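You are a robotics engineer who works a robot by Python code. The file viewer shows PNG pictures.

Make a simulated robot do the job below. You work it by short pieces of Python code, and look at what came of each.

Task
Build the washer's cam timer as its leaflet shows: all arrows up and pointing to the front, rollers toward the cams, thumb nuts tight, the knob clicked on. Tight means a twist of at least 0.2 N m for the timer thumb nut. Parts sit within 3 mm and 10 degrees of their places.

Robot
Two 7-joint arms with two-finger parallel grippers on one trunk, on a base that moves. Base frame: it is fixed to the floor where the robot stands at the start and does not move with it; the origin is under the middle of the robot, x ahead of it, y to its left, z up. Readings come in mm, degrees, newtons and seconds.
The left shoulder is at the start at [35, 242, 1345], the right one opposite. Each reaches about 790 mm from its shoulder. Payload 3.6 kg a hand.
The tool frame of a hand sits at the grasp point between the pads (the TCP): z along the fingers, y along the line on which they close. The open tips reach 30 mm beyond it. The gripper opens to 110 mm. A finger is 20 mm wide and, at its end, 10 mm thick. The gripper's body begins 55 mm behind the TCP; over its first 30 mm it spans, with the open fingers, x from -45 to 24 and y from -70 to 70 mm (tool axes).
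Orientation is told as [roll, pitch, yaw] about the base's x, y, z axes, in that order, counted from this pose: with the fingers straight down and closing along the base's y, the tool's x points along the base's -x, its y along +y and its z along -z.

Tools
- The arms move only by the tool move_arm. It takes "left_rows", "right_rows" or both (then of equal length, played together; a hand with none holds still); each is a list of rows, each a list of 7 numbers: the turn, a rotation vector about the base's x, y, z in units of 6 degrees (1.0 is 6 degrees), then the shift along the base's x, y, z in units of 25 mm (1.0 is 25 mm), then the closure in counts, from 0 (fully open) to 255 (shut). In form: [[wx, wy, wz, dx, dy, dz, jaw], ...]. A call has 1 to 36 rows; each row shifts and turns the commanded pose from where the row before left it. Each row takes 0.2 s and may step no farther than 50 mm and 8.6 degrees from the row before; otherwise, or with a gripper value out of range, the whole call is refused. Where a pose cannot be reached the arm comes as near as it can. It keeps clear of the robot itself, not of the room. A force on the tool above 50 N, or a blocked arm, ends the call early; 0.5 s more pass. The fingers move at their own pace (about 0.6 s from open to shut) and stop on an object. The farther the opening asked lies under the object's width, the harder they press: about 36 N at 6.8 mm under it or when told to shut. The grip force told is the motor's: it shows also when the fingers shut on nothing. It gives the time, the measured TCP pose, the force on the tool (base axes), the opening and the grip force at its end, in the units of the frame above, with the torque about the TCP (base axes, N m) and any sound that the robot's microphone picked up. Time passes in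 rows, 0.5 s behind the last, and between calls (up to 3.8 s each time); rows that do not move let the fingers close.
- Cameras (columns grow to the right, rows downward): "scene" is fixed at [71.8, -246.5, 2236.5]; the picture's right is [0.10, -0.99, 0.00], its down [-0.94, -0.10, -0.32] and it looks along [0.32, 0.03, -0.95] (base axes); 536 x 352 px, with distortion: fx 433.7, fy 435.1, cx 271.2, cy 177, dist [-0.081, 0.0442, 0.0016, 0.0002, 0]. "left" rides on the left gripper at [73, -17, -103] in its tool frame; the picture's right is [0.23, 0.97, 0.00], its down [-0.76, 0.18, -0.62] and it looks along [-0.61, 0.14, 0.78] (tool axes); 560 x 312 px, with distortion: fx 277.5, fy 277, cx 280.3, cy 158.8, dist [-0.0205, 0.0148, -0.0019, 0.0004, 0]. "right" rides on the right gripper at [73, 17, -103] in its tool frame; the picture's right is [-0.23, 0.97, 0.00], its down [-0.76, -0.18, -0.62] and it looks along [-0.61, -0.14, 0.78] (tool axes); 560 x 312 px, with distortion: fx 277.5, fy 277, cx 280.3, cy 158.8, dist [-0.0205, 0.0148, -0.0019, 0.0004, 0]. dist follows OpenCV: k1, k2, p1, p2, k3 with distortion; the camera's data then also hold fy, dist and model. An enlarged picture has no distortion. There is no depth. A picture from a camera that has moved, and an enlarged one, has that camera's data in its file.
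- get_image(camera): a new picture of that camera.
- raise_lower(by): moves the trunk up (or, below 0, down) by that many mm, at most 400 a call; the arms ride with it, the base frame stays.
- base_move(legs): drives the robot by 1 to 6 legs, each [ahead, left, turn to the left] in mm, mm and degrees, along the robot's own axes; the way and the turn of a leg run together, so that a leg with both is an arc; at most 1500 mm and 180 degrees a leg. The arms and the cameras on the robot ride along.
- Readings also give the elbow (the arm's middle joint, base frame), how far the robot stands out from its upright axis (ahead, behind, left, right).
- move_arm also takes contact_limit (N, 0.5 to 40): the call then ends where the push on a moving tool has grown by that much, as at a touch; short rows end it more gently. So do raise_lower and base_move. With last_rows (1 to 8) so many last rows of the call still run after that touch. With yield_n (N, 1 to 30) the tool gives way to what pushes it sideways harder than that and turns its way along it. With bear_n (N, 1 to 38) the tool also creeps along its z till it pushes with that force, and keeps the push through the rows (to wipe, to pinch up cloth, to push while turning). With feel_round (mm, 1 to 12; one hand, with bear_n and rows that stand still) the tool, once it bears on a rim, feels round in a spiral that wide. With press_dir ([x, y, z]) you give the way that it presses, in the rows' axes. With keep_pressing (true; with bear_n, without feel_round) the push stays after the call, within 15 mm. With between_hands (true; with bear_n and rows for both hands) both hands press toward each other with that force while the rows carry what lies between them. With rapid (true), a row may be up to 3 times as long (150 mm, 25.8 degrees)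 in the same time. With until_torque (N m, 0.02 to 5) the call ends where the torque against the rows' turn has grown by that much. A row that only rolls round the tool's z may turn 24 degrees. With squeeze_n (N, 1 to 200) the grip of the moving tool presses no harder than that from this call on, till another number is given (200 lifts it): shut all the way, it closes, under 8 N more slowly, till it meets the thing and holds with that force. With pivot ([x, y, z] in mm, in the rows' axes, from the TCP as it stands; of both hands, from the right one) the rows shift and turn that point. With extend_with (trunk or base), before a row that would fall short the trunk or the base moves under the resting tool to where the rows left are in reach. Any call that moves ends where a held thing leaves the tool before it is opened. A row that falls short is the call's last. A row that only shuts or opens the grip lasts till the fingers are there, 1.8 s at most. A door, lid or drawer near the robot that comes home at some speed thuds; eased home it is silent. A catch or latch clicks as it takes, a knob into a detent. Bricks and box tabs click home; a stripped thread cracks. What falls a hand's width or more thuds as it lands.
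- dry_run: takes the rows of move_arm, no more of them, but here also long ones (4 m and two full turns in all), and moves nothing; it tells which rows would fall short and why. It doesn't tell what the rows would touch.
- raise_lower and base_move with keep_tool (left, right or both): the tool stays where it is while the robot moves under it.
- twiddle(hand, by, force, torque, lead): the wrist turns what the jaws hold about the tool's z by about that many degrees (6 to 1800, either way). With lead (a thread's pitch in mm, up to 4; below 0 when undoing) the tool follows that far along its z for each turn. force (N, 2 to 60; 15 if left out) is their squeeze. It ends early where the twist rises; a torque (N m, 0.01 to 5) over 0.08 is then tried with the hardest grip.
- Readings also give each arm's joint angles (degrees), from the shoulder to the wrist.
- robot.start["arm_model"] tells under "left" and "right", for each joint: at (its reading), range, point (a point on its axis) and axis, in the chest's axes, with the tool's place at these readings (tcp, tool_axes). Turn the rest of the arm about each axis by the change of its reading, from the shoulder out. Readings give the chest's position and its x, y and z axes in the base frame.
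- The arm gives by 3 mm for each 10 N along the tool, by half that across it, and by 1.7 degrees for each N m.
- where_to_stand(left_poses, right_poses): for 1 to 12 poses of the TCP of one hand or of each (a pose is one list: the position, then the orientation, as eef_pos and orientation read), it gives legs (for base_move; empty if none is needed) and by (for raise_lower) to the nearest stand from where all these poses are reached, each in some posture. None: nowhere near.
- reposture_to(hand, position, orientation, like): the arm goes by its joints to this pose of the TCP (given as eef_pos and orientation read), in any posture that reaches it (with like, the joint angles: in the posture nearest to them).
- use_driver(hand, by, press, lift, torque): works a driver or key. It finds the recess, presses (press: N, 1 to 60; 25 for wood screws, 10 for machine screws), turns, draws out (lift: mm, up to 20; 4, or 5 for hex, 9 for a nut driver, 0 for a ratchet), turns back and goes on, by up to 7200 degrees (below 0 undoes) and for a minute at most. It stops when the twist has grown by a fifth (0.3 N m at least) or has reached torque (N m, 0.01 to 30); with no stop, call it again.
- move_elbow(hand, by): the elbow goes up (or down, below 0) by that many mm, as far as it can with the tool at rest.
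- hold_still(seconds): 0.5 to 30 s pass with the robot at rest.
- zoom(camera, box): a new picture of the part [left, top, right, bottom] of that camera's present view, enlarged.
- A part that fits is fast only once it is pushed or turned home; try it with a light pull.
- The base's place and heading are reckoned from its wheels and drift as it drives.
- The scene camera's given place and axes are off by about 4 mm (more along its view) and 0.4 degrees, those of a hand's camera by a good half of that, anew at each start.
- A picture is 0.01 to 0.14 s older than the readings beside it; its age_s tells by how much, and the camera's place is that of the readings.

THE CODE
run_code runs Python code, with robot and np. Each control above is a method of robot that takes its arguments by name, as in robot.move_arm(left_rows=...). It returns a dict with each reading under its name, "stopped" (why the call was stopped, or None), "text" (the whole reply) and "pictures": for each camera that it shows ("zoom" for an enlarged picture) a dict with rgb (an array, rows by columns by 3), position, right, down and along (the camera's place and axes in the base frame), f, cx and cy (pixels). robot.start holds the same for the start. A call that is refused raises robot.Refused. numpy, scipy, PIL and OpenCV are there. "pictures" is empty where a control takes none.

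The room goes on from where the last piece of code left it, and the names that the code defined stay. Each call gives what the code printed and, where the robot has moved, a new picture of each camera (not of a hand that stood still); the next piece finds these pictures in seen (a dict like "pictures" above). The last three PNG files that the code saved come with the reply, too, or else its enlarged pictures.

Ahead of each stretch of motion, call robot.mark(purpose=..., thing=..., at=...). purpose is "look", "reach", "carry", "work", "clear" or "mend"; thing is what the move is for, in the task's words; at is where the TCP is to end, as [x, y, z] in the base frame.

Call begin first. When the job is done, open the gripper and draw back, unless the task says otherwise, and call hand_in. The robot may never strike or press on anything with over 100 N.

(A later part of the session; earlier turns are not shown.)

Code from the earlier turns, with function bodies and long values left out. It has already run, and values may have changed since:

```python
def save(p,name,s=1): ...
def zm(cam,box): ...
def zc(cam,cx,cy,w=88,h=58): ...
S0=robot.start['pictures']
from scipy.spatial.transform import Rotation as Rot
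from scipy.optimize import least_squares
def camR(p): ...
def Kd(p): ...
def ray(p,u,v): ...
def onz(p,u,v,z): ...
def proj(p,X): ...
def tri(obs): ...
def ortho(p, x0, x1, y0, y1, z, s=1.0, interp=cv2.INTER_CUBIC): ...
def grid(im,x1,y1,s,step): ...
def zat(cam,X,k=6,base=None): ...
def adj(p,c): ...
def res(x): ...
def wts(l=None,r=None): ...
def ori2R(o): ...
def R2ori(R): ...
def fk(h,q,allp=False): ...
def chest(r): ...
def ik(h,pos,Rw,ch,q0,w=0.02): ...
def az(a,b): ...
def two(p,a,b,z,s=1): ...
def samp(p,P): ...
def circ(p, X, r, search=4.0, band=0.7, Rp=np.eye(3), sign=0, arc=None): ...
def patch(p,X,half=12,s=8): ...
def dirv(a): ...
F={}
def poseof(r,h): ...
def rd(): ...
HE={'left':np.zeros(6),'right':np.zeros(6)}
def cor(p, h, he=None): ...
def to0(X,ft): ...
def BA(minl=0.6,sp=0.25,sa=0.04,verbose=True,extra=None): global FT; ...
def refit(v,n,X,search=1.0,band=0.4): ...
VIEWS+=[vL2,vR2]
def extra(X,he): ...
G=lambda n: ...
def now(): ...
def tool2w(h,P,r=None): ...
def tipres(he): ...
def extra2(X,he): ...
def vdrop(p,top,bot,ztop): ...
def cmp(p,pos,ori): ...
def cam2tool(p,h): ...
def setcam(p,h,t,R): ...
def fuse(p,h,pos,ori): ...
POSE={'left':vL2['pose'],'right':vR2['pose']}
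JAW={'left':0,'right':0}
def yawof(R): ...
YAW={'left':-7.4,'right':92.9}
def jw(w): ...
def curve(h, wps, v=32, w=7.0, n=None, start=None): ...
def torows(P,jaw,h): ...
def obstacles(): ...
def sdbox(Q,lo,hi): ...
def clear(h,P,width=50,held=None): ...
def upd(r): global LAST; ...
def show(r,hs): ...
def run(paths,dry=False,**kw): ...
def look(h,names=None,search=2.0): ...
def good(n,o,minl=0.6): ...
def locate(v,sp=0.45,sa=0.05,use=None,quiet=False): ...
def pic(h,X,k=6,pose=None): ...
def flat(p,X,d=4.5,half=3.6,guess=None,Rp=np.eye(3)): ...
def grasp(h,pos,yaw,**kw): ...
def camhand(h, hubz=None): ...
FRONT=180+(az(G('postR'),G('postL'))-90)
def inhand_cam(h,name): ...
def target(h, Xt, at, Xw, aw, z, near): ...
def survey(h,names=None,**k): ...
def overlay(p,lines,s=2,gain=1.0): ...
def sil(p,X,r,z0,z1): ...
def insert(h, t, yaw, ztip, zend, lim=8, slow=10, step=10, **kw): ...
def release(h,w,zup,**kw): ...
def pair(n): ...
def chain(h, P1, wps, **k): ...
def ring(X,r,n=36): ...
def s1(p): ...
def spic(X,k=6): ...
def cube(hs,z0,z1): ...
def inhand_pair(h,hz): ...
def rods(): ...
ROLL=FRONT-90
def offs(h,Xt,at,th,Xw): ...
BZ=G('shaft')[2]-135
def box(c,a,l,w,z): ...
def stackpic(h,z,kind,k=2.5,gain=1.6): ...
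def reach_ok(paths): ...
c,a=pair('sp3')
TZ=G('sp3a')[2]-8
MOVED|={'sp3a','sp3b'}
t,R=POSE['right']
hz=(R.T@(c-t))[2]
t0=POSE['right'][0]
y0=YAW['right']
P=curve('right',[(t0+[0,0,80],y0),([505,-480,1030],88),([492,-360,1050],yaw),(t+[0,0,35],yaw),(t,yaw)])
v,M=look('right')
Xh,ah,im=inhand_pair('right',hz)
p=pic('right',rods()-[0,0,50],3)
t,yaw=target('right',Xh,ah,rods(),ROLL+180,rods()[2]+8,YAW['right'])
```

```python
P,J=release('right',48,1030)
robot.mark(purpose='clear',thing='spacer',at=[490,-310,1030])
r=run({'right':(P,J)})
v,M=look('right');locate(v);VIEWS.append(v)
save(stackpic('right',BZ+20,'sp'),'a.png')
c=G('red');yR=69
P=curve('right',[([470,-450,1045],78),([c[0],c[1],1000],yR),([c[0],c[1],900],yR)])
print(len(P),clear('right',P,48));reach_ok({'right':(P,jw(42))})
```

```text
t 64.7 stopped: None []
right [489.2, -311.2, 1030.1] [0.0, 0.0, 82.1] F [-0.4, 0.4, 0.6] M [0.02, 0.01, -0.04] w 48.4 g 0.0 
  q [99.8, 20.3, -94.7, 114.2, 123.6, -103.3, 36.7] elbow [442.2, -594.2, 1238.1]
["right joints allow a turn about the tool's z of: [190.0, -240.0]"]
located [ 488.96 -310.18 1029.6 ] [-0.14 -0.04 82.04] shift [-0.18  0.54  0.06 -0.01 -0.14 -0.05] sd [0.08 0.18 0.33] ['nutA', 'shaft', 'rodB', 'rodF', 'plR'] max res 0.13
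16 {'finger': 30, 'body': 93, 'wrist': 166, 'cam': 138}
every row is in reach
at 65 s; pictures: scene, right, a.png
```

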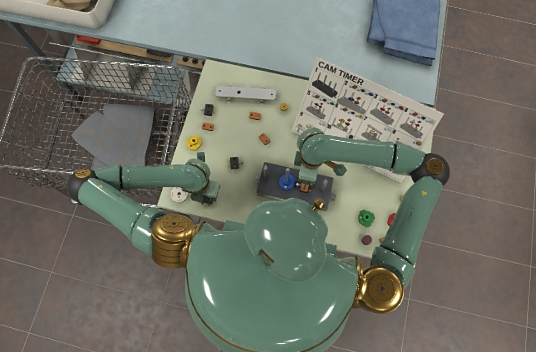

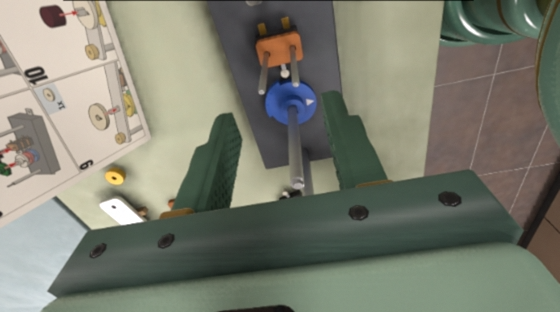

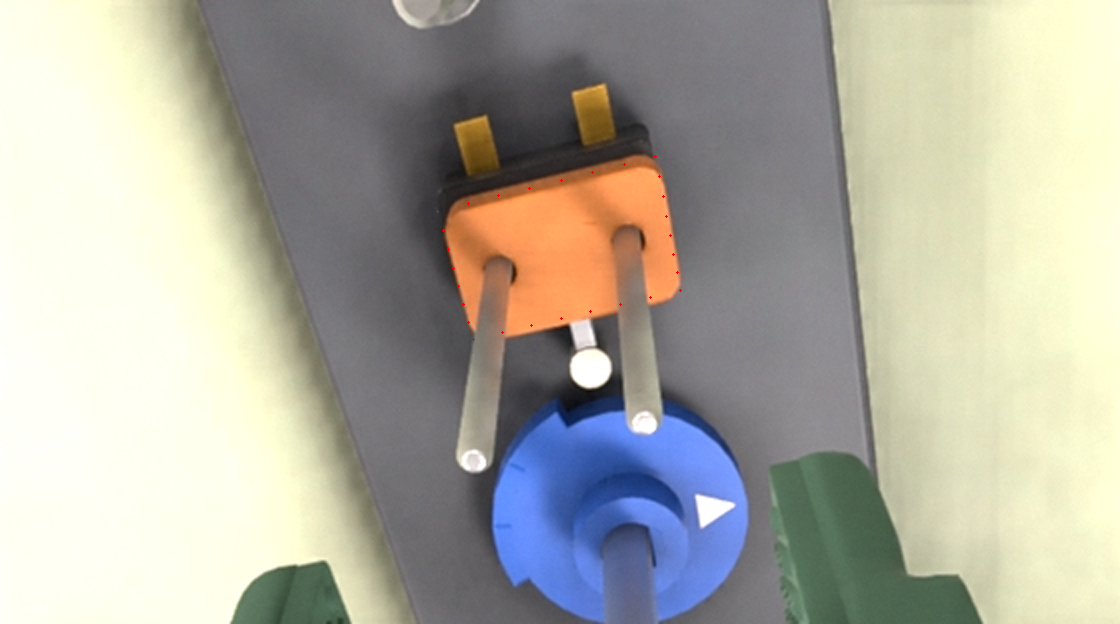

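```python
robot.mark(purpose='reach',thing='red cam',at=[float(c[0]),float(c[1]),858])
r=run({'right':(P,jw(42))})
v,M=look('right');VIEWS.append(v);SD=BA(sp=0.45,sa=0.05,extra=extra2,verbose=False);locate(v);print(HE)
p=pic('right',G('red'),3.5);fa=flat(p,G('red'));print(G('red'),fa,v['obs']['red']['inl'])
save(M,'a.png');save(p,'b.png',2)
```

```text
t 68.3 stopped: None []
right [416.0, -623.5, 900.2] [0.1, -0.1, 69.4] F [0.3, -0.4, -0.7] M [-0.03, 0.01, 0.0] w 42.3 g 0.1 
  q [76.8, 78.1, -97.5, 124.3, 95.0, -83.7, -2.8] elbow [197.4, -784.7, 1193.0]
["right joints allow a turn about the tool's z of: [170.0, -170.0]"]
located [ 415.69 -622.88  899.54] [ 0.04 -0.1  69.38] shift [-0.12  0.28 -0.13 -0.   -0.    0.  ] sd [0.08 0.09 0.11] ['sp4a', 'sp4b', 'red', 'nutB', 'knob'] max res 0.02
{'left': array([-1.89, -0.99,  0.13,  0.2 , -0.09,  0.03]), 'right': array([ 0.37, -1.36, -4.43,  0.13,  0.11, -0.04])}
[ 415.53 -624.09  837.39] (-108.07, 4.46, 0.016) 0.9333333333333333
at 68 s; pictures: scene, right, a.png, b.png
```

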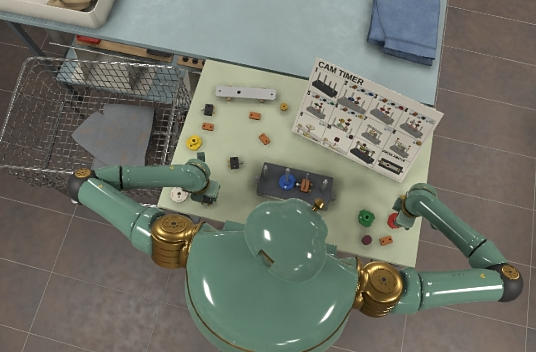

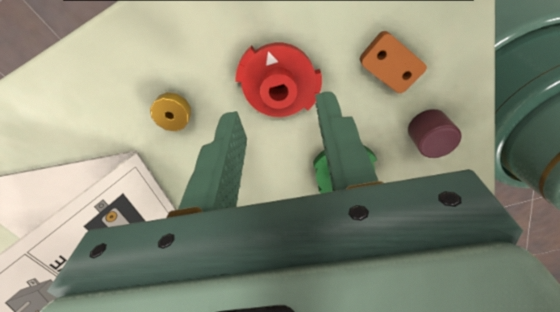

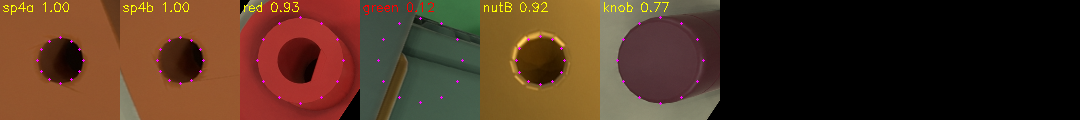

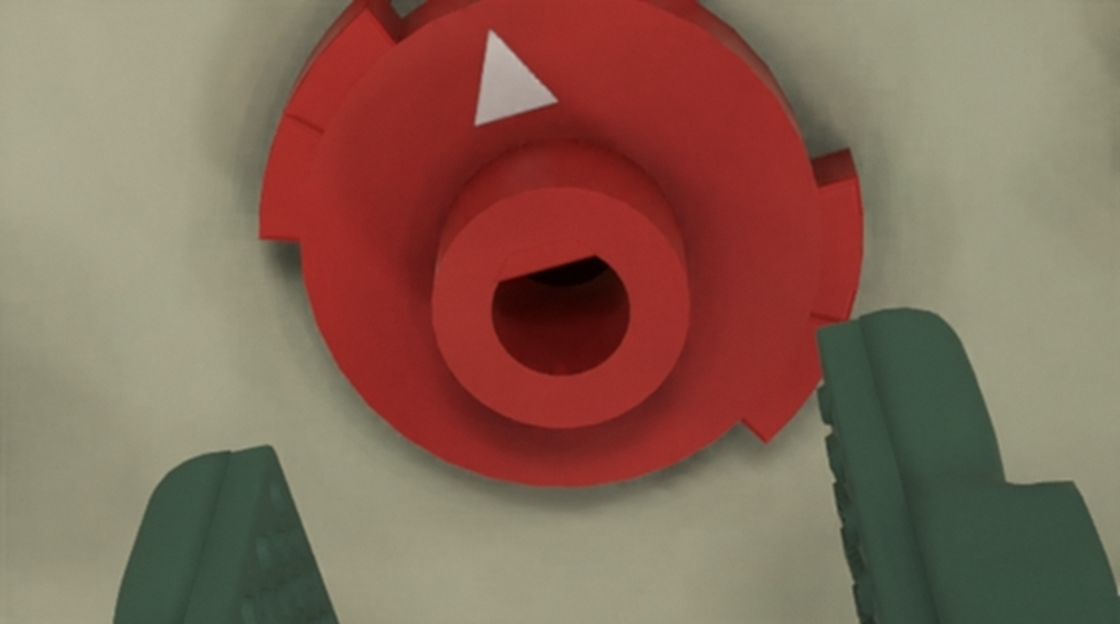

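```python
def take_cam(h,name,yaw):
    c=G(name).copy();r=grasp(h,[c[0],c[1],c[2]+20.5],yaw);MOVED.add(name)
    v,M=look(h);locate(v);X,a,p=inhand_cam(h,name);save(p,'a.png');return X,a
Xh,ah=take_cam('right','red',69.4)
t,yaw=target('right',Xh,ah,G('shaft'),FRONT,G('shaft')[2]+20+7,-8);print(t,yaw)
t0=POSE['right'][0];y0=YAW['right']
P=curve('right',[(t0+[0,0,90],y0),([440,-530,1060],50),([485,-330,1085],5),(t+[0,0,30],yaw),(t,yaw)])
print(len(P),clear('right',P,24,(30,41)));reach_ok({'right':(P,255)})
```

```text
t 70.2 stopped: None []
right [415.9, -623.0, 858.9] [0.1, -0.1, 69.4] F [-0.6, 0.6, 1.5] M [0.03, -0.03, 0.02] w 23.1 g 36.4 
  q [71.7, 74.9, -99.0, 119.5, 88.3, -77.1, -4.6] elbow [214.1, -780.2, 1182.2]
["right joints allow a turn about the tool's z of: [170.0, -160.0]"]
located [ 416.67 -623.68  858.47] [ 0.07 -0.05 69.38] shift [ 0.39 -0.24  0.43 -0.   -0.01  0.  ] sd [0.07 0.08 0.11] ['sp4a', 'sp4b', 'nutB'] max res 0.02
hub [ 1.2  -0.26 21.08] [12.04  0.06  0.9   5.39] bore [ 1.25 -0.25 21.08] [ 6.43  0.01  1.   40.11] flat (-2.78, 4.47, 0.005)
[ 499.83 -248.57 1038.27] -10.58000000000001
20 {'finger': 19, 'body': 89, 'wrist': 145, 'cam': 152, 'held': 4}
every row is in reach
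at 70 s; pictures: scene, right, a.png
```

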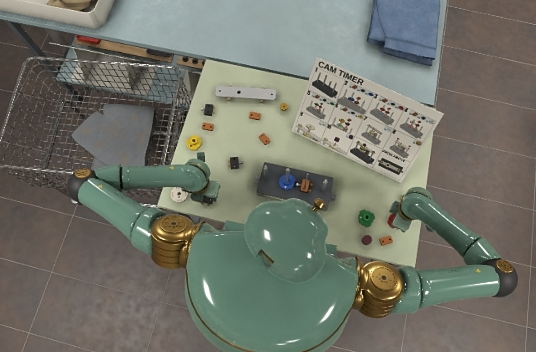

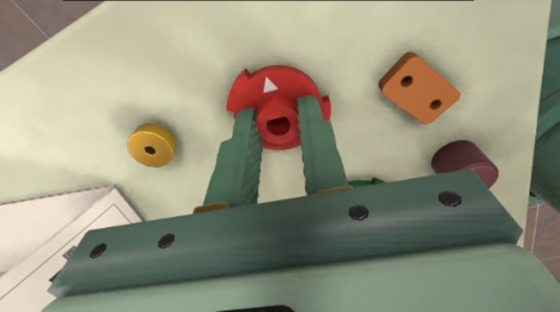

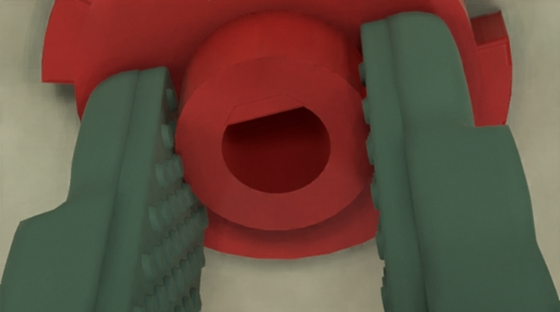

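```python
def over_shaft(h,P,thing,zend):
    global Xh,ah,v
    robot.mark(purpose='carry',thing=thing,at=[float(P[-1,0]),float(P[-1,1]),float(zend)])
    r=run({h:(P,255)})
    v,M=look(h);locate(v);save(M,'a.png')
    Xh,ah,p=camhand(h,Xh[2]);offs(h,Xh,ah,20,G('shaft'))
    p=pic(h,G('shaft')-[0,0,65],3.5)
    save(overlay(p,sil(p,G('shaft'),6,875,960),gain=1.4),'b.png')
over_shaft('right',P,'red cam',938)
```

```text
t 75.0 stopped: None []
right [498.7, -249.8, 1037.8] [0.0, -0.1, -10.8] F [-1.3, -0.3, -0.4] M [-0.03, -0.03, 0.0] w 22.9 g 36.0 
  q [111.2, 7.3, -104.1, 104.6, 127.8, -89.2, 123.7] elbow [450.0, -527.8, 1297.0]
["right joints allow a turn about the tool's z of: [90.0, -340.0]"]
located [ 497.67 -248.29 1038.42] [ -0.05   0.09 -10.79] shift [-1.3   1.42  0.53 -0.02  0.09 -0.  ] sd [0.08 0.08 0.07] ['swDa', 'sp2a', 'sp2b', 'sp5a', 'sp5b', 'green', 'nutB', 'postL', 'rodB', 'rodF', 'postR', 'plL'] max res 0.15
hub [ 1.07 -0.26 21.08] [12.01  0.03  0.98 26.37] bore [ 1.11 -0.24 21.08] [ 6.44  0.02  1.   34.46] flat (-2.79, 4.49, 0.007)
underside - tip [-2.08  0.24  7.15] heading 172.00 tilt [-0.05  0.09]
at 75 s; pictures: scene, right, a.png, b.png
```

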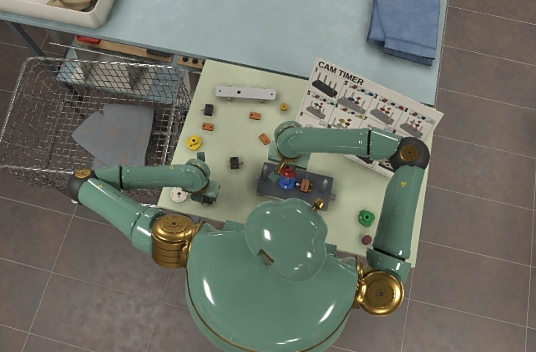

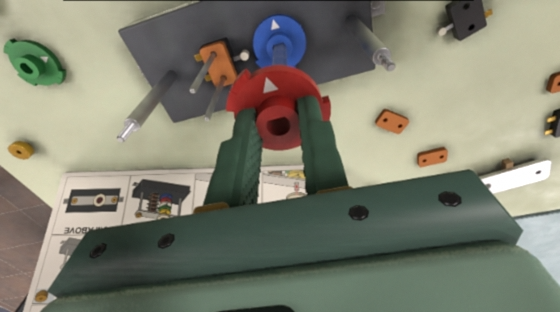

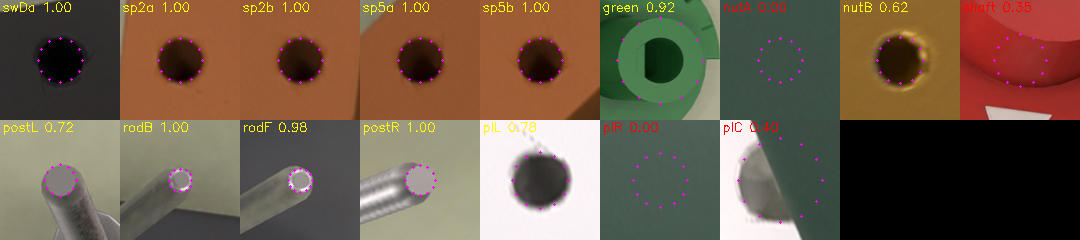

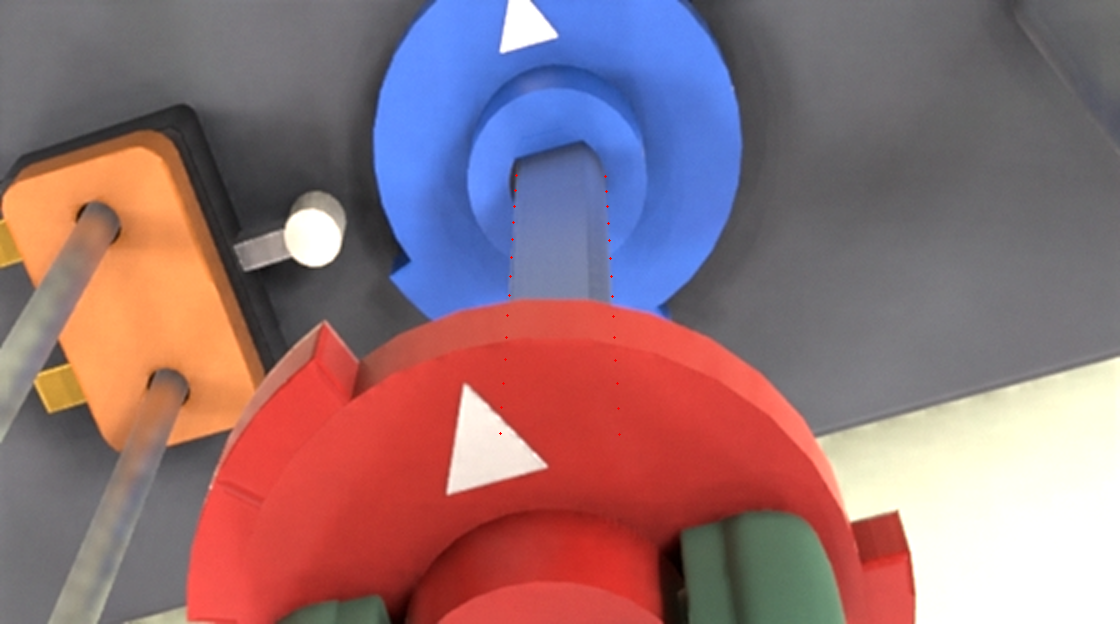

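```python
VIEWS.append(v)
def nudge(h,t,yaw):
    P=curve(h,[(t,yaw)],n=2);return run({h:(P,JAW[h])})
t,yaw=target('right',Xh,ah,G('shaft'),FRONT,G('shaft')[2]+20+1,YAW['right'])
r=nudge('right',t,yaw)
v,M=look('right');locate(v);offs('right',Xh,ah,20,G('shaft'))
```

```text
t 76.0 stopped: None []
right [500.7, -250.5, 1033.0] [0.0, 0.0, -10.8] F [-0.3, 0.1, -0.6] M [0.04, 0.01, 0.02] w 22.9 g 35.7 
  q [110.4, 7.2, -104.5, 104.0, 126.9, -88.9, 123.2] elbow [454.0, -527.5, 1291.5]
["right joints allow a turn about the tool's z of: [90.0, -330.0]"]
located [ 500.42 -249.   1032.5 ] [ -0.05   0.11 -10.79] shift [-0.81  1.3   0.14 -0.04  0.13  0.01] sd [0.08 0.08 0.07] ['swDa', 'sp2a', 'sp2b', 'sp5a', 'sp5b', 'green', 'nutB', 'postL', 'rodB', 'rodF', 'postR', 'plL'] max res 0.15
underside - tip [ 0.65 -0.46  1.24] heading 172.00 tilt [-0.05  0.11]
at 76 s; pictures: scene, right, 522_zoom.png, 523_zoom.png, 524_zoom.png
```

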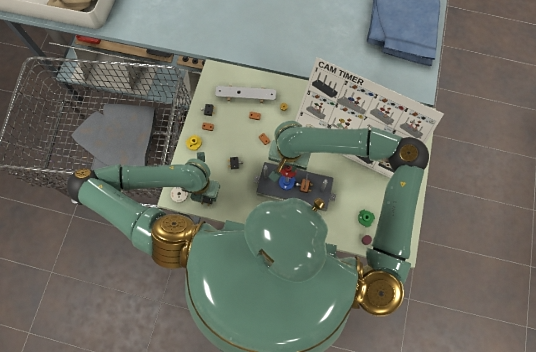

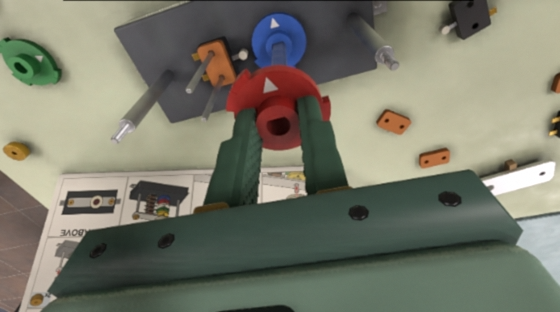

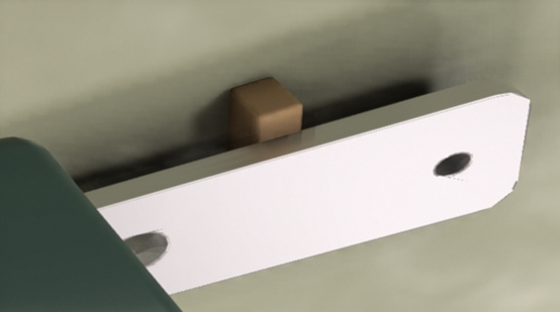

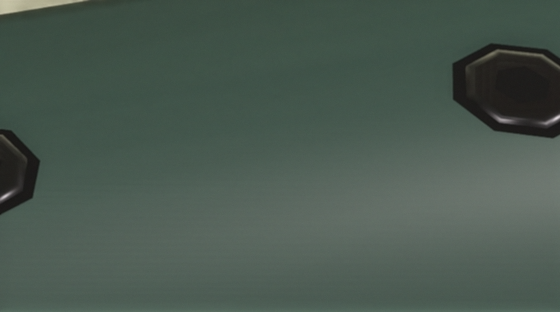

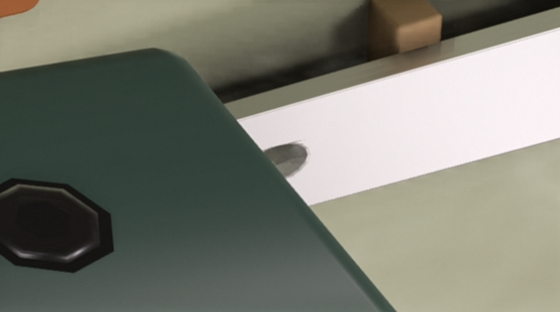

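```python
t,yaw=target('right',Xh,ah,G('shaft')+[0.25,-0.15,0],FRONT,G('shaft')[2]+20,YAW['right'])
r=insert('right',t,yaw,t[2]-1.5,G('shaft')[2]+3-55)
```

```text
t 80.8 stopped: None []
right [500.6, -249.7, 937.8] [0.0, -0.2, -10.4] F [-1.0, -0.2, 0.8] M [0.01, -0.04, 0.0] w 22.9 g 36.0 
  q [99.5, 5.3, -110.9, 101.4, 111.9, -82.0, 122.5] elbow [461.8, -518.4, 1230.3]
["right joints allow a turn about the tool's z of: [90.0, -310.0]"]
at 81 s; pictures: scene, right
```

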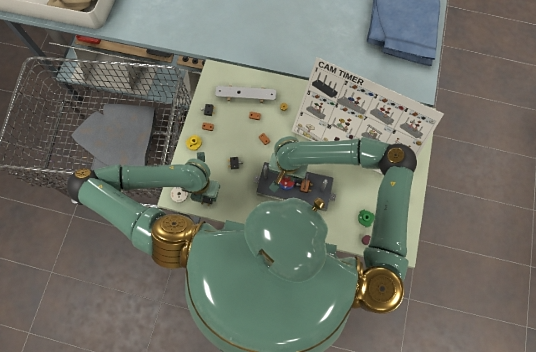

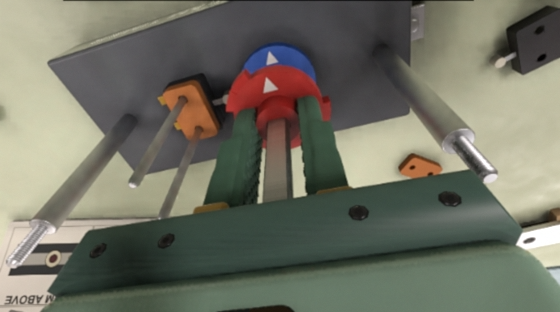

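```python
def let_go(h,thing,w,zup,z,kind):
    global v
    P,J=release(h,w,zup)
    robot.mark(purpose='clear',thing=thing,at=[float(a) for a in P[-1,:3]])
    r=run({h:(P,J)})
    v,M=look(h);locate(v);VIEWS.append(v)
    save(stackpic(h,z,kind,gain=1.3),'a.png')
let_go('right','red cam',33,1036,BZ+40,'cam')
c,a=pair('sp4');y4=a+90;print(c,y4)
P=curve('right',[([470,-360,1055],0),([385,-570,1000],y4-3),([c[0],c[1],930],y4),([c[0],c[1],890],y4)])
print(len(P),clear('right',P,50));reach_ok({'right':(P,jw(50))})
```

```text
t 82.8 stopped: None []
right [499.2, -249.5, 1034.8] [0.1, 0.1, -10.3] F [0.8, -0.1, 0.2] M [0.0, -0.02, -0.03] w 32.4 g 0.0 
  q [110.4, 7.4, -104.3, 104.1, 127.1, -89.0, 122.7] elbow [452.2, -528.8, 1296.6]
["right joints allow a turn about the tool's z of: [90.0, -330.0]"]
located [ 499.69 -249.04 1035.75] [  0.     0.12 -10.29] shift [ 0.14  1.1   0.33 -0.07  0.07  0.03] sd [0.07 0.07 0.07] ['swDa', 'sp2a', 'sp2b', 'sp5a', 'sp5b', 'green', 'nutB', 'shaft', 'postL', 'rodB', 'rodF', 'plL'] max res 0.20
[ 345.2  -592.81  825.56] 22.204289446899068
18 {'finger': 16, 'body': 98, 'wrist': 178, 'cam': 150}
every row is in reach
at 83 s; pictures: scene, right, a.png
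```

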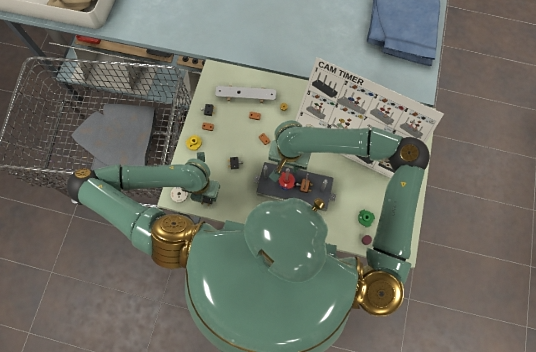

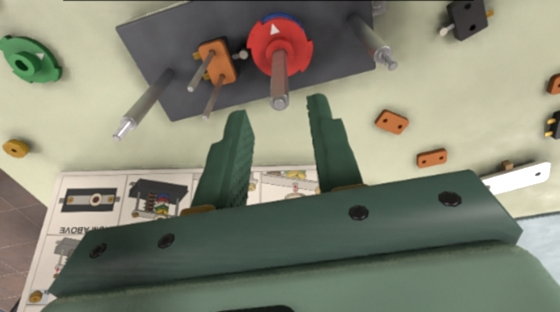

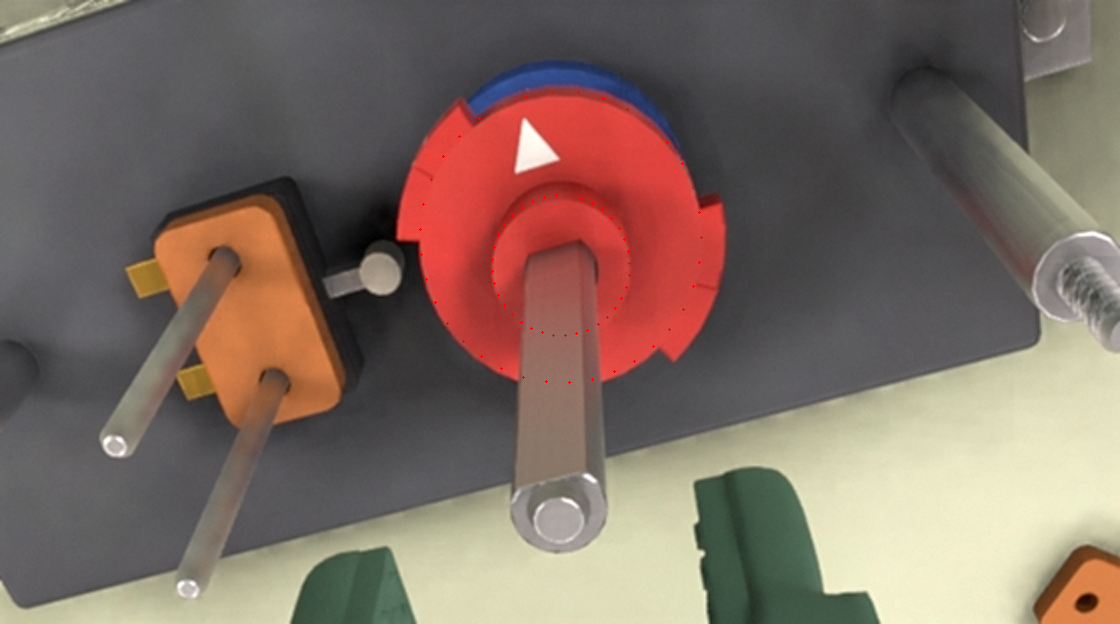

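```python
robot.mark(purpose='reach',thing='spacer',at=[float(c[0]),float(c[1]),849])
r=run({'right':(P,jw(50))})
SD=BA(sp=0.55,sa=0.07,extra=extra2,verbose=False);print(HE);TZ=G('sp4a')[2]-8;BZ=G('shaft')[2]-135
def take_pair(h,name,yaw,th,thing,zg=None):
    global hz,Xh,ah
    v,M=look(h);locate(v)
    c,a=pair(name);yaw=a-90+180*round((yaw-(a-90))/180)
    z=TZ+(zg or (33.5 if th==12 else 31.7))
    robot.mark(purpose='reach',thing=thing,at=[float(c[0]),float(c[1]),float(z)])
    r=grasp(h,[c[0],c[1],z],yaw);MOVED.update({name+'a',name+'b'})
    v,M=look(h);locate(v)
    t,R=POSE[h];hz=(R.T@(c-t))[2];Xh,ah,im=inhand_pair(h,hz);save(im,'a.png')
take_pair('left','swB',YAW['left'],12,'switch')
t,yaw=target('left',Xh,ah,rods(),ROLL,rods()[2]+12+7,-98);print(t,yaw)
t0=POSE['left'][0];y0=YAW['left']
P=curve('left',[(t0+[0,0,50],y0),([485,-50,1000],-165),([485,-220,1075],-115),(t+[0,0,50],yaw),(t,yaw)])
print(len(P),clear('left',P,40,(33,34)));reach_ok({'left':(P,255)})
```

```text
t 86.6 stopped: None []
right [345.5, -592.3, 888.7] [-0.2, 0.1, 21.9] F [1.2, 0.6, -0.3] M [0.0, 0.01, 0.0] w 49.7 g 0.1 
  q [86.9, 83.3, -116.8, 138.4, 83.3, -80.4, 55.0] elbow [172.3, -787.5, 1203.8]
["right joints allow a turn about the tool's z of: [110.0, -220.0]"]
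{'left': array([-1.97, -0.98,  0.16,  0.17, -0.09,  0.05]), 'right': array([ 0.65, -1.44, -4.65,  0.13,  0.05, -0.05])}
located [425.93  12.41 890.62] [  0.03   0.   170.36] shift [ 0.95 -0.37  0.26  0.   -0.01  0.  ] sd [0.12 0.09 0.2 ] ['swBa', 'swBb', 'dial'] max res 0.04
t 88.8 stopped: None []
left [424.3, 10.5, 851.1] [0.0, -0.1, 170.9] F [1.1, -0.3, 0.0] M [0.04, 0.03, 0.0] w 39.4 g 35.9 
  q [52.4, 70.5, -87.2, 136.1, 77.2, -89.0, -85.0] elbow [344.7, 274.3, 1136.5]
["left joints allow a turn about the tool's z of: [80.0, -260.0]"]
located [424.83  10.72 851.12] [ -0.01  -0.11 170.84] shift [ 1.04  0.04 -0.21 -0.   -0.   -0.01] sd [0.25 0.3  0.4 ] ['dial'] max res 0.02
holes [ 0.2  12.13 21.66] [ 3.07  0.05  0.7  21.8 ] [  0.45 -11.96  21.66] [ 3.04  0.07  0.8  21.73] dist 24.09 heading 0.61
[ 490.02 -310.54  998.34] -97.19013346447262
20 {'finger': 12, 'body': 70, 'wrist': 130, 'cam': 96, 'held': 5}
every row is in reach
at 89 s; pictures: scene, right, left, a.png
```

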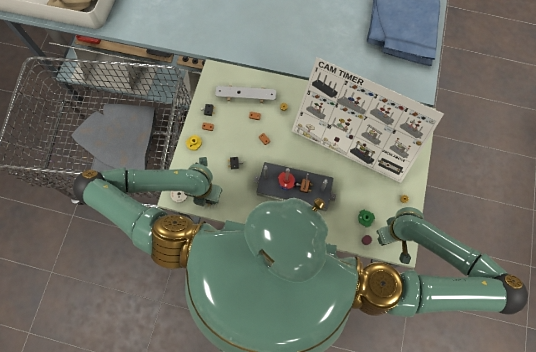

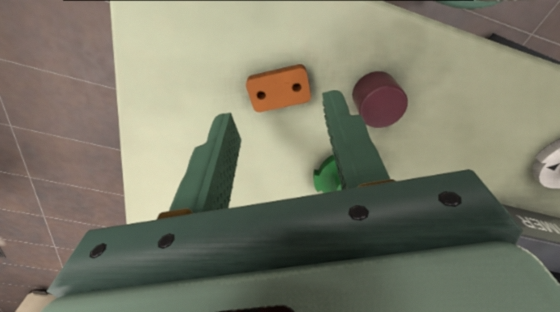

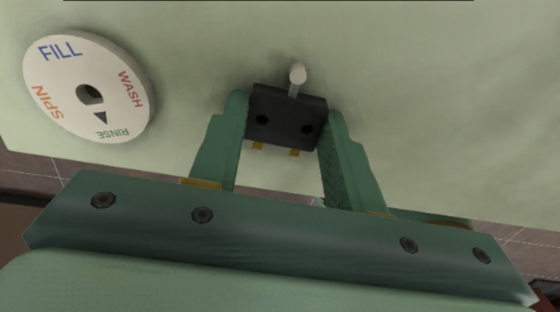

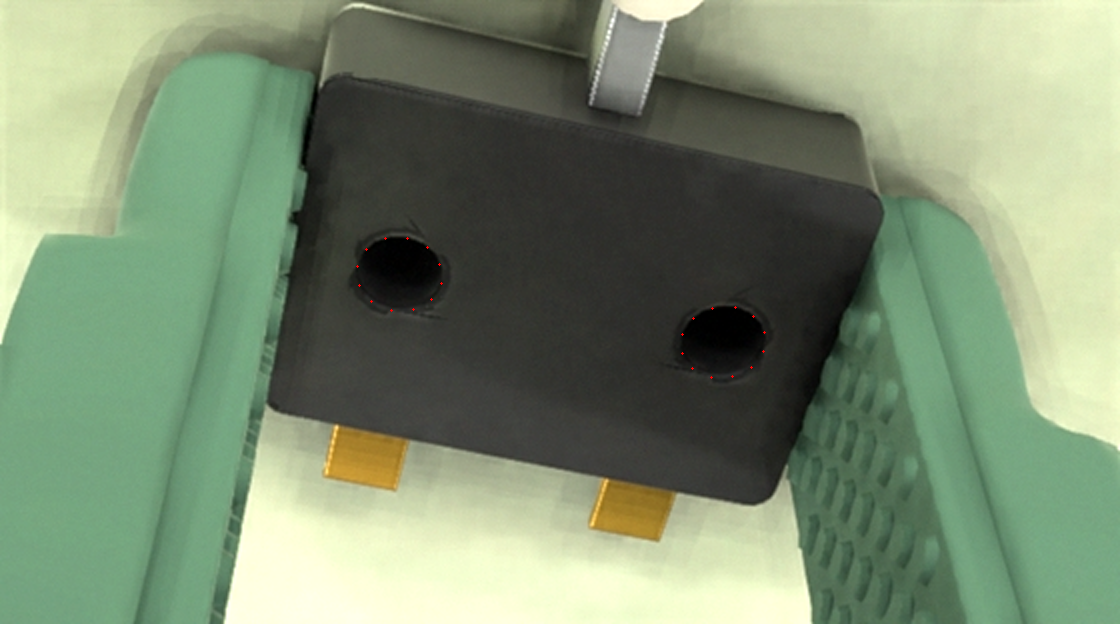

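```python
def shoulders(v):
    h=v['h'];t,R=v['pose'];ims=[]
    for n,src,dz,rad in (('shaftS','shaft',-3,5.93),('postRS','postR',-20,5.93),('postLS','postL',-20,5.93)):
        X=G(src)+[0,0,dz];F[n]=[X,rad,0];MOVED.add(n)
        b=cor(setcam(S0[h],h,t,R),h);u,vv=proj(b,X)[0]
        if not(0<u<560 and -6<vv<205) or (X-b['position'])@b['along']<40: continue
        zz=setcam(zat(h,X,6,b),h,t,R);pc=cor(zz,h)
        Xc,r_,rms,inl,con=circ(pc,X,rad,1.8,band=0.6)
        ok=inl>0.36 and abs(r_-rad)<0.2
        v['obs'][n]=dict(p=zz,uv=proj(pc,Xc)[0],X=Xc,r=r_,inl=0.9 if ok else 0,rms=rms);print(n,Xc-X,round(r_,2),round(inl,2))
        ims.append(overlay(pc,[ring(Xc,r_,24)],s=1,gain=1.4))
    return ims
def over_rods(h,P,thing,zend,th,aw):
    global Xh,ah,v
    robot.mark(purpose='carry',thing=thing,at=[float(P[-1,0]),float(P[-1,1]),float(zend)])
    r=run({h:(P,255)})
    v,M=look(h);ims=shoulders(v);locate(v,sp=0.6,sa=0.08)
    Xh,ah,im=inhand_pair(h,hz);offs(h,Xh,ah,th,rods())
    if ims: save(np.hstack(ims),'a.png')
    p=pic(h,rods()-[0,0,45],3)
    save(overlay(p,sil(p,G('rodB'),2.5,880,950)+sil(p,G('rodF'),2.5,880,950),gain=1.4),'b.png')
over_rods('left',P,'switch',BZ+20+33.6,12,ROLL)
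```

```text
t 93.1 stopped: None []
left [489.7, -310.8, 997.7] [-0.1, 0.3, -97.3] F [-0.5, 0.2, -0.3] M [0.02, 0.03, 0.01] w 39.4 g 36.2 
  q [97.4, 7.2, -97.6, 102.9, 119.8, -99.6, 36.5] elbow [527.0, -27.6, 1223.3]
["left joints allow a turn about the tool's z of: [240.0, -190.0]"]
shaftS [-0.12  0.    0.  ] 6.11 0.42
postRS [-0.4   0.13  0.  ] 5.68 0.7
located [ 491.37 -311.04  990.81] [ -1.14  -0.07 -97.21] shift [ 1.48 -0.81 -6.81 -0.25  1.05  0.1 ] sd [0.37 0.26 1.93] ['white', 'rodF', 'shaftS'] max res 0.78
holes [ 0.32 12.1  21.66] [ 3.05  0.08  0.77 26.23] [  0.52 -11.93  21.66] [ 3.02  0.05  0.65 34.78] dist 24.03 heading 0.49
underside - tip [ 0.68 -0.36 -0.53] heading 82.30 tilt [-1.14 -0.07]
at 93 s; pictures: scene, left, a.png, b.png
```

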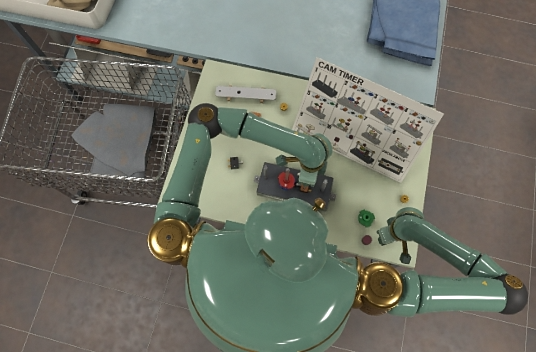

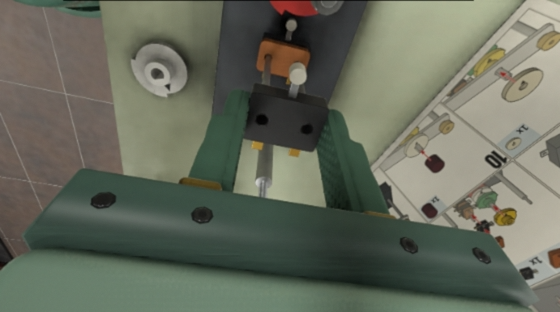

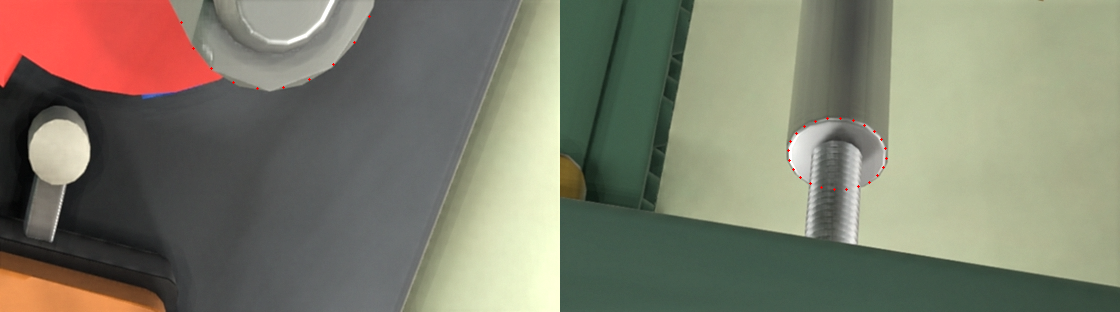

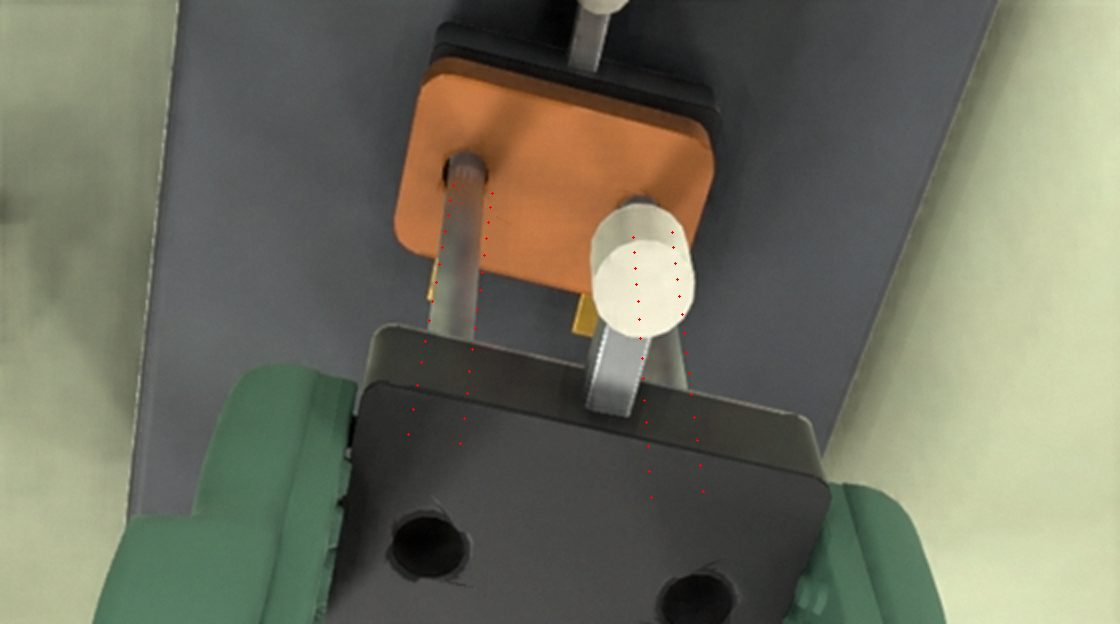

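```python
def locate(v,sp=0.6,sa=0.08,use=None,quiet=False,skip=()):
    h=v['h'];t,R=v['pose'];O=[(n,o) for n,o in v['obs'].items() if good(n,o) and n not in skip]
    def pose(x): return t+x[:3],Rot.from_rotvec(np.radians(x[3:])).as_matrix()@R
    def rs(x,raw=False):
        tt,RR=pose(x);e=[]
        for n,o in O:
            p=cor(setcam(o['p'],h,tt,RR),h);d=(G(n)-p['position'])@p['along']
            e+=list((proj(p,G(n))[0]-o['uv'])*d/p['f']/(1 if raw else (0.15 if n[-1]=='S' else 0.06)+d*0.0002))
        e=np.array(e)
        return e if raw else np.r_[np.sign(e)*np.sqrt(4*np.log1p(e*e/4)),x[:3]/sp,x[3:]/sa]
    s0=least_squares(lambda x:np.r_[rs(x,True)/0.5,x[:3]/sp,x[3:]/sa],np.zeros(6))
    s=least_squares(rs,s0.x);sd=np.sqrt(np.diag(np.linalg.inv(s.jac.T@s.jac)))
    POSE[h]=pose(s.x);v['loc']=POSE[h]
    e=np.abs(rs(s.x,True)).reshape(-1,2).max(1) if O else []
    for (n,o),k in zip(O,e):
        if k>0.45: o['inl']=0;print('dropped',n,round(k,2))
    if not quiet: print('located',POSE[h][0],R2ori(POSE[h][1]),'shift',s.x,'sd',sd[:3],[n for n,o in O],'max res %.2f'%(max(e) if O else 0))
    return POSE[h]
def shoulders(v):
    h=v['h'];t,R=v['pose'];ims=[]
    for n,src,dz,rad in (('shaftS','shaft',-3,6.0),('postRS','postR',-20,5.75),('postLS','postL',-20,5.75)):
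        X=G(src)+[0,0,dz];F[n]=[X,rad,0];MOVED.add(n)
        b=cor(setcam(S0[h],h,t,R),h);u,vv=proj(b,X)[0]
        if not(0<u<560 and -6<vv<205) or (X-b['position'])@b['along']<40: continue
        zz=setcam(zat(h,X,6,b),h,t,R);pc=cor(zz,h)
        Xc,r_,rms,inl,con=circ(pc,X,rad,1.8,band=0.6)
        ok=inl>0.36 and abs(r_-rad)<0.25
        v['obs'][n]=dict(p=zz,uv=proj(pc,Xc)[0],X=Xc,r=r_,inl=0.9 if ok else 0,rms=rms);print(n,Xc-X,round(r_,2),round(inl,2))
        ims.append(overlay(pc,[ring(Xc,r_,24)],s=1,gain=1.4))
    return ims
def check_rods(h,th):
    global Xh,ah,v
    v,M=look(h,names=[n for n in F if n not in('rodB','rodF')]);ims=shoulders(v);locate(v)
    Xh,ah,im=inhand_pair(h,hz);offs(h,Xh,ah,th,rods())
    p=pic(h,rods()-[0,0,45],3)
    save(overlay(p,sil(p,G('rodB'),2.5,880,950)+sil(p,G('rodF'),2.5,880,950),gain=1.4),'b.png')
def over_rods(h,P,thing,zend,th):
    robot.mark(purpose='carry',thing=thing,at=[float(P[-1,0]),float(P[-1,1]),float(zend)])
    r=run({h:(P,255)});check_rods(h,th)
check_rods('left',12)
```

```text
shaftS [-0.12 -0.    0.  ] 6.11 0.42
postRS [-0.41  0.16  0.  ] 5.67 0.78
located [ 490.14 -310.23  997.63] [ -0.08   0.34 -97.29] shift [ 0.24 -0.01  0.01  0.02 -0.05  0.02] sd [0.13 0.14 0.3 ] ['white', 'shaftS', 'postRS'] max res 0.14
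holes [ 0.31 12.1  21.66] [ 3.05  0.08  0.77 26.28] [  0.51 -11.94  21.66] [ 3.03  0.06  0.68 33.8 ] dist 24.04 heading 0.48
underside - tip [0.09 0.6  6.29] heading 82.23 tilt [-0.08  0.34]
at 93 s; pictures: b.png
```

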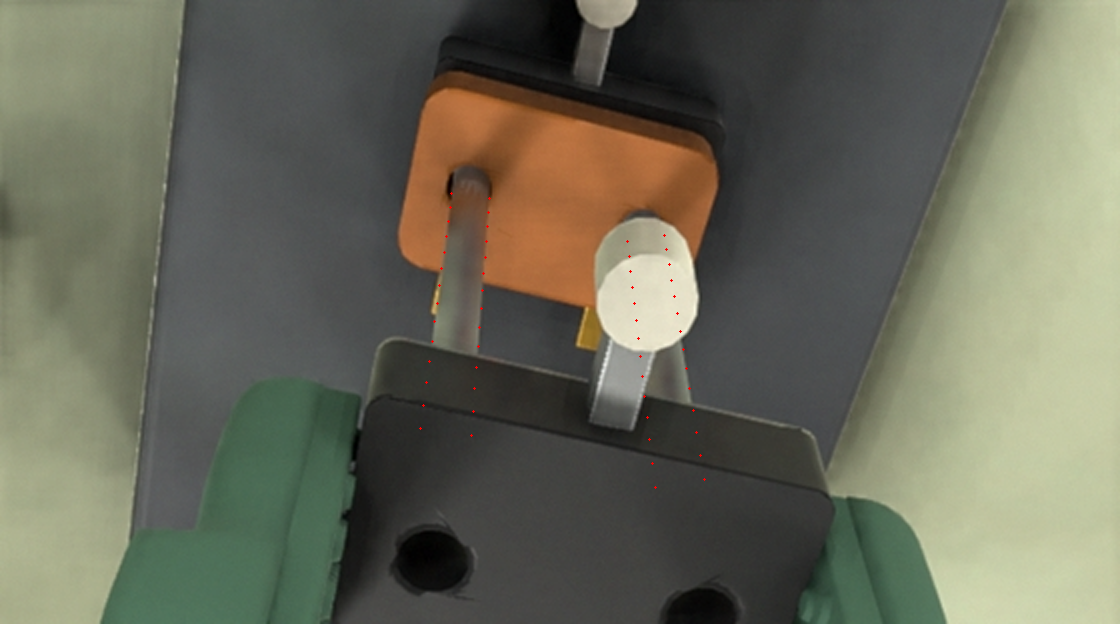

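```python
def seat_pair(h,th,aw,zseat):
    t,yaw=target(h,Xh,ah,rods(),aw,rods()[2]+th,YAW[h])
    zend=max(rods()[2]+3-55,zseat+0.7+th+hz);print('end',zend)
    return insert(h,t,yaw,t[2],zend)
r=seat_pair('left',12,ROLL,BZ+20)
```

```text
end 909.5091994142713
t 97.6 stopped: None []
left [489.6, -311.0, 909.8] [0.0, -0.3, -97.2] F [0.7, -2.1, 4.0] M [-0.01, 0.06, 0.0] w 39.4 g 36.3 
  q [86.4, 6.6, -102.1, 98.8, 105.8, -93.7, 32.6] elbow [521.3, -29.1, 1164.3]
["left joints allow a turn about the tool's z of: [210.0, -180.0]"]
at 98 s; pictures: scene, left
```

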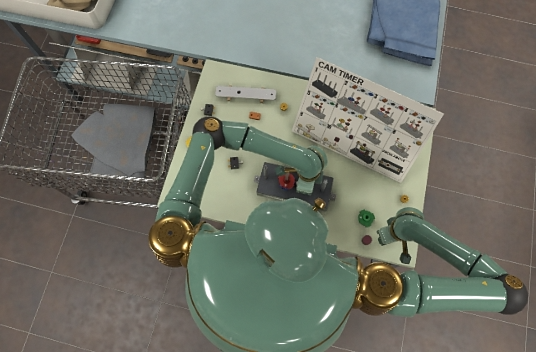

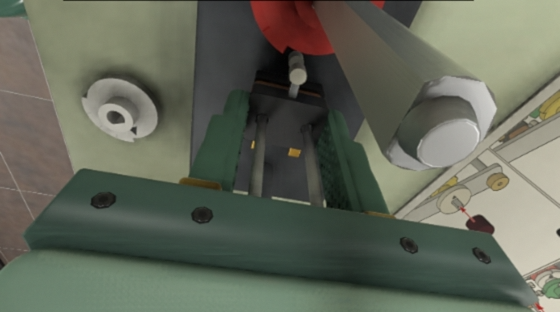

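```python
let_go('left','switch',48,1030,BZ+32,'sw')
c,a=pair('swD');yD=a-270;print(c,yD)
P=curve('left',[([520,-190,1055],-150),([c[0],c[1]+5,1030],yD+20),([c[0],c[1],950],yD),([c[0],c[1],892],yD)])
print(len(P),clear('left',P,56));reach_ok({'left':(P,jw(56))})
```

```text
t 100.8 stopped: None []
left [489.6, -311.2, 1029.8] [0.0, 0.2, -97.3] F [-0.2, 0.5, 0.1] M [-0.01, 0.01, 0.05] w 48.4 g 0.0 
  q [102.2, 7.2, -96.5, 103.2, 125.2, -100.3, 36.4] elbow [523.4, -27.1, 1252.5]
["left joints allow a turn about the tool's z of: [240.0, -180.0]"]
located [ 489.87 -310.56 1029.8 ] [ -0.04   0.24 -97.24] shift [-0.07  0.17  0.11 -0.02  0.07  0.06] sd [0.1  0.16 0.25] ['white', 'rodB', 'rodF', 'postR'] max res 0.10
[561.86 -63.53 829.47] -259.10314076141174
28 {'finger': 23, 'body': 74, 'wrist': 68, 'cam': 70}
every row is in reach
at 101 s; pictures: scene, left, a.png
```

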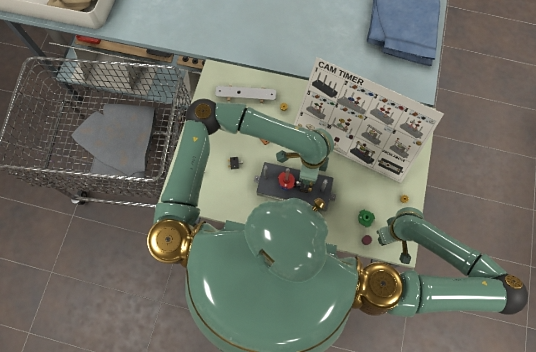

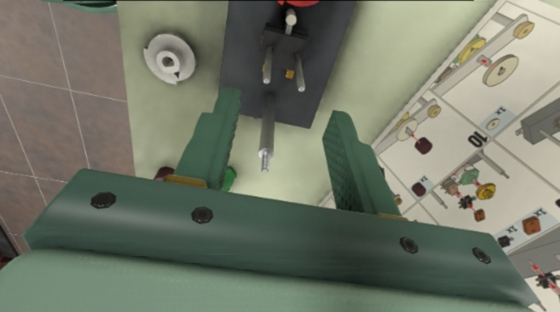

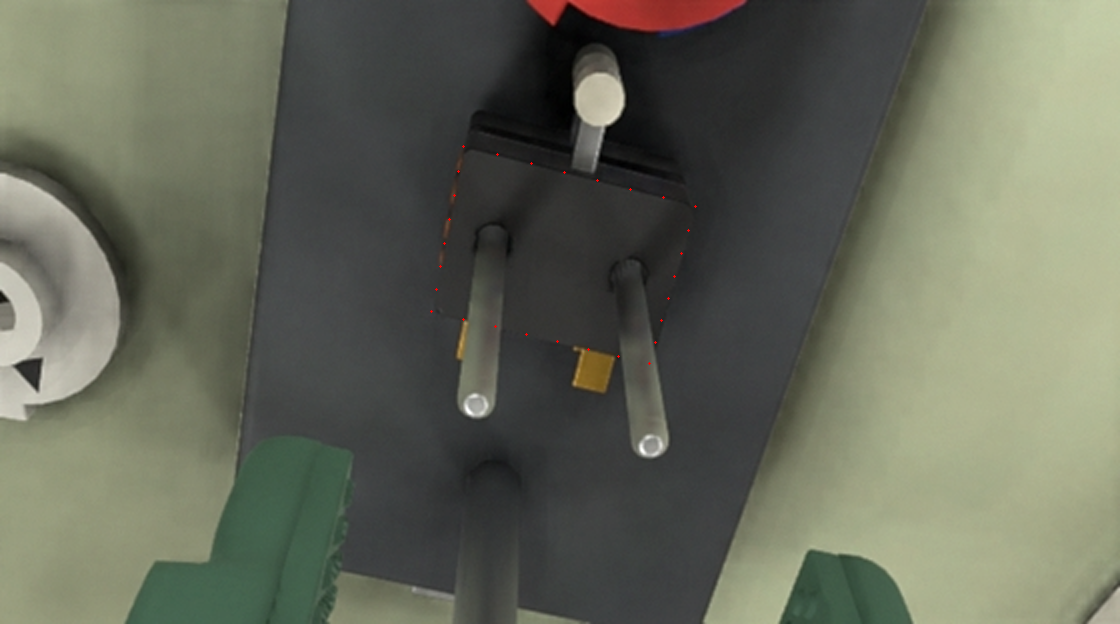

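```python
P=curve('left',[([520,-190,1055],-150),([c[0],c[1]+5,1030],yD+20),([c[0],c[1],950],yD),([c[0],c[1],892],yD)],w=8.2)
robot.mark(purpose='reach',thing='switch',at=[float(c[0]),float(c[1]),851])
r=run({'left':(P,jw(56))})
take_pair('right','sp4',YAW['right'],8,'spacer')
t,yaw=target('right',Xh,ah,rods(),ROLL+180,rods()[2]+8+7,82);print(t,yaw)
t0=POSE['right'][0];y0=YAW['right']
P=curve('right',[(t0+[0,0,60],y0),([420,-530,1010],45),([480,-380,1060],yaw-5),(t+[0,0,40],yaw),(t,yaw)])
print(len(P),clear('right',P,40,(24,32)));reach_ok({'right':(P,255)})
```

```text
t 106.0 stopped: None []
left [561.0, -64.2, 892.1] [0.1, 0.0, 101.1] F [-0.3, 0.8, 0.3] M [-0.02, -0.01, -0.01] w 56.1 g 0.1 
  q [43.7, 42.1, -50.2, 112.7, 100.9, -127.4, -153.0] elbow [400.0, 169.9, 1039.9]
["left joints allow a turn about the tool's z of: [20.0, -330.0]"]
located [ 345.58 -592.65  890.25] [-0.21  0.1  21.93] shift [ 0.61 -0.09  0.48  0.01 -0.01 -0.02] sd [0.15 0.11 0.25] ['sp4a', 'sp4b', 'knob'] max res 0.03
t 107.8 stopped: None []
right [346.1, -593.8, 850.1] [-0.1, 0.0, 22.2] F [1.1, -2.9, 5.1] M [0.03, 0.06, -0.04] w 39.5 g 36.2 
  q [81.2, 79.6, -118.5, 133.4, 75.2, -73.1, 54.2] elbow [185.0, -786.7, 1188.5]
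["right joints allow a turn about the tool's z of: [110.0, -230.0]"]
located [ 345.48 -593.65  850.32] [-0.12  0.01 22.32] shift [-0.29  0.66  0.27  0.01  0.    0.  ] sd [0.3  0.31 0.45] ['knob'] max res 0.02
holes [-0.2  11.92 24.76] [ 2.99  0.05  1.   33.96] [ -0.13 -12.06  24.76] [ 3.    0.04  0.97 29.2 ] dist 23.98 heading 0.16
[ 490.06 -310.38  997.44] 82.35816371298817
18 {'finger': 11, 'body': 62, 'wrist': 139, 'cam': 106, 'held': 7}
every row is in reach
at 108 s; pictures: scene, right, left, a.png
```

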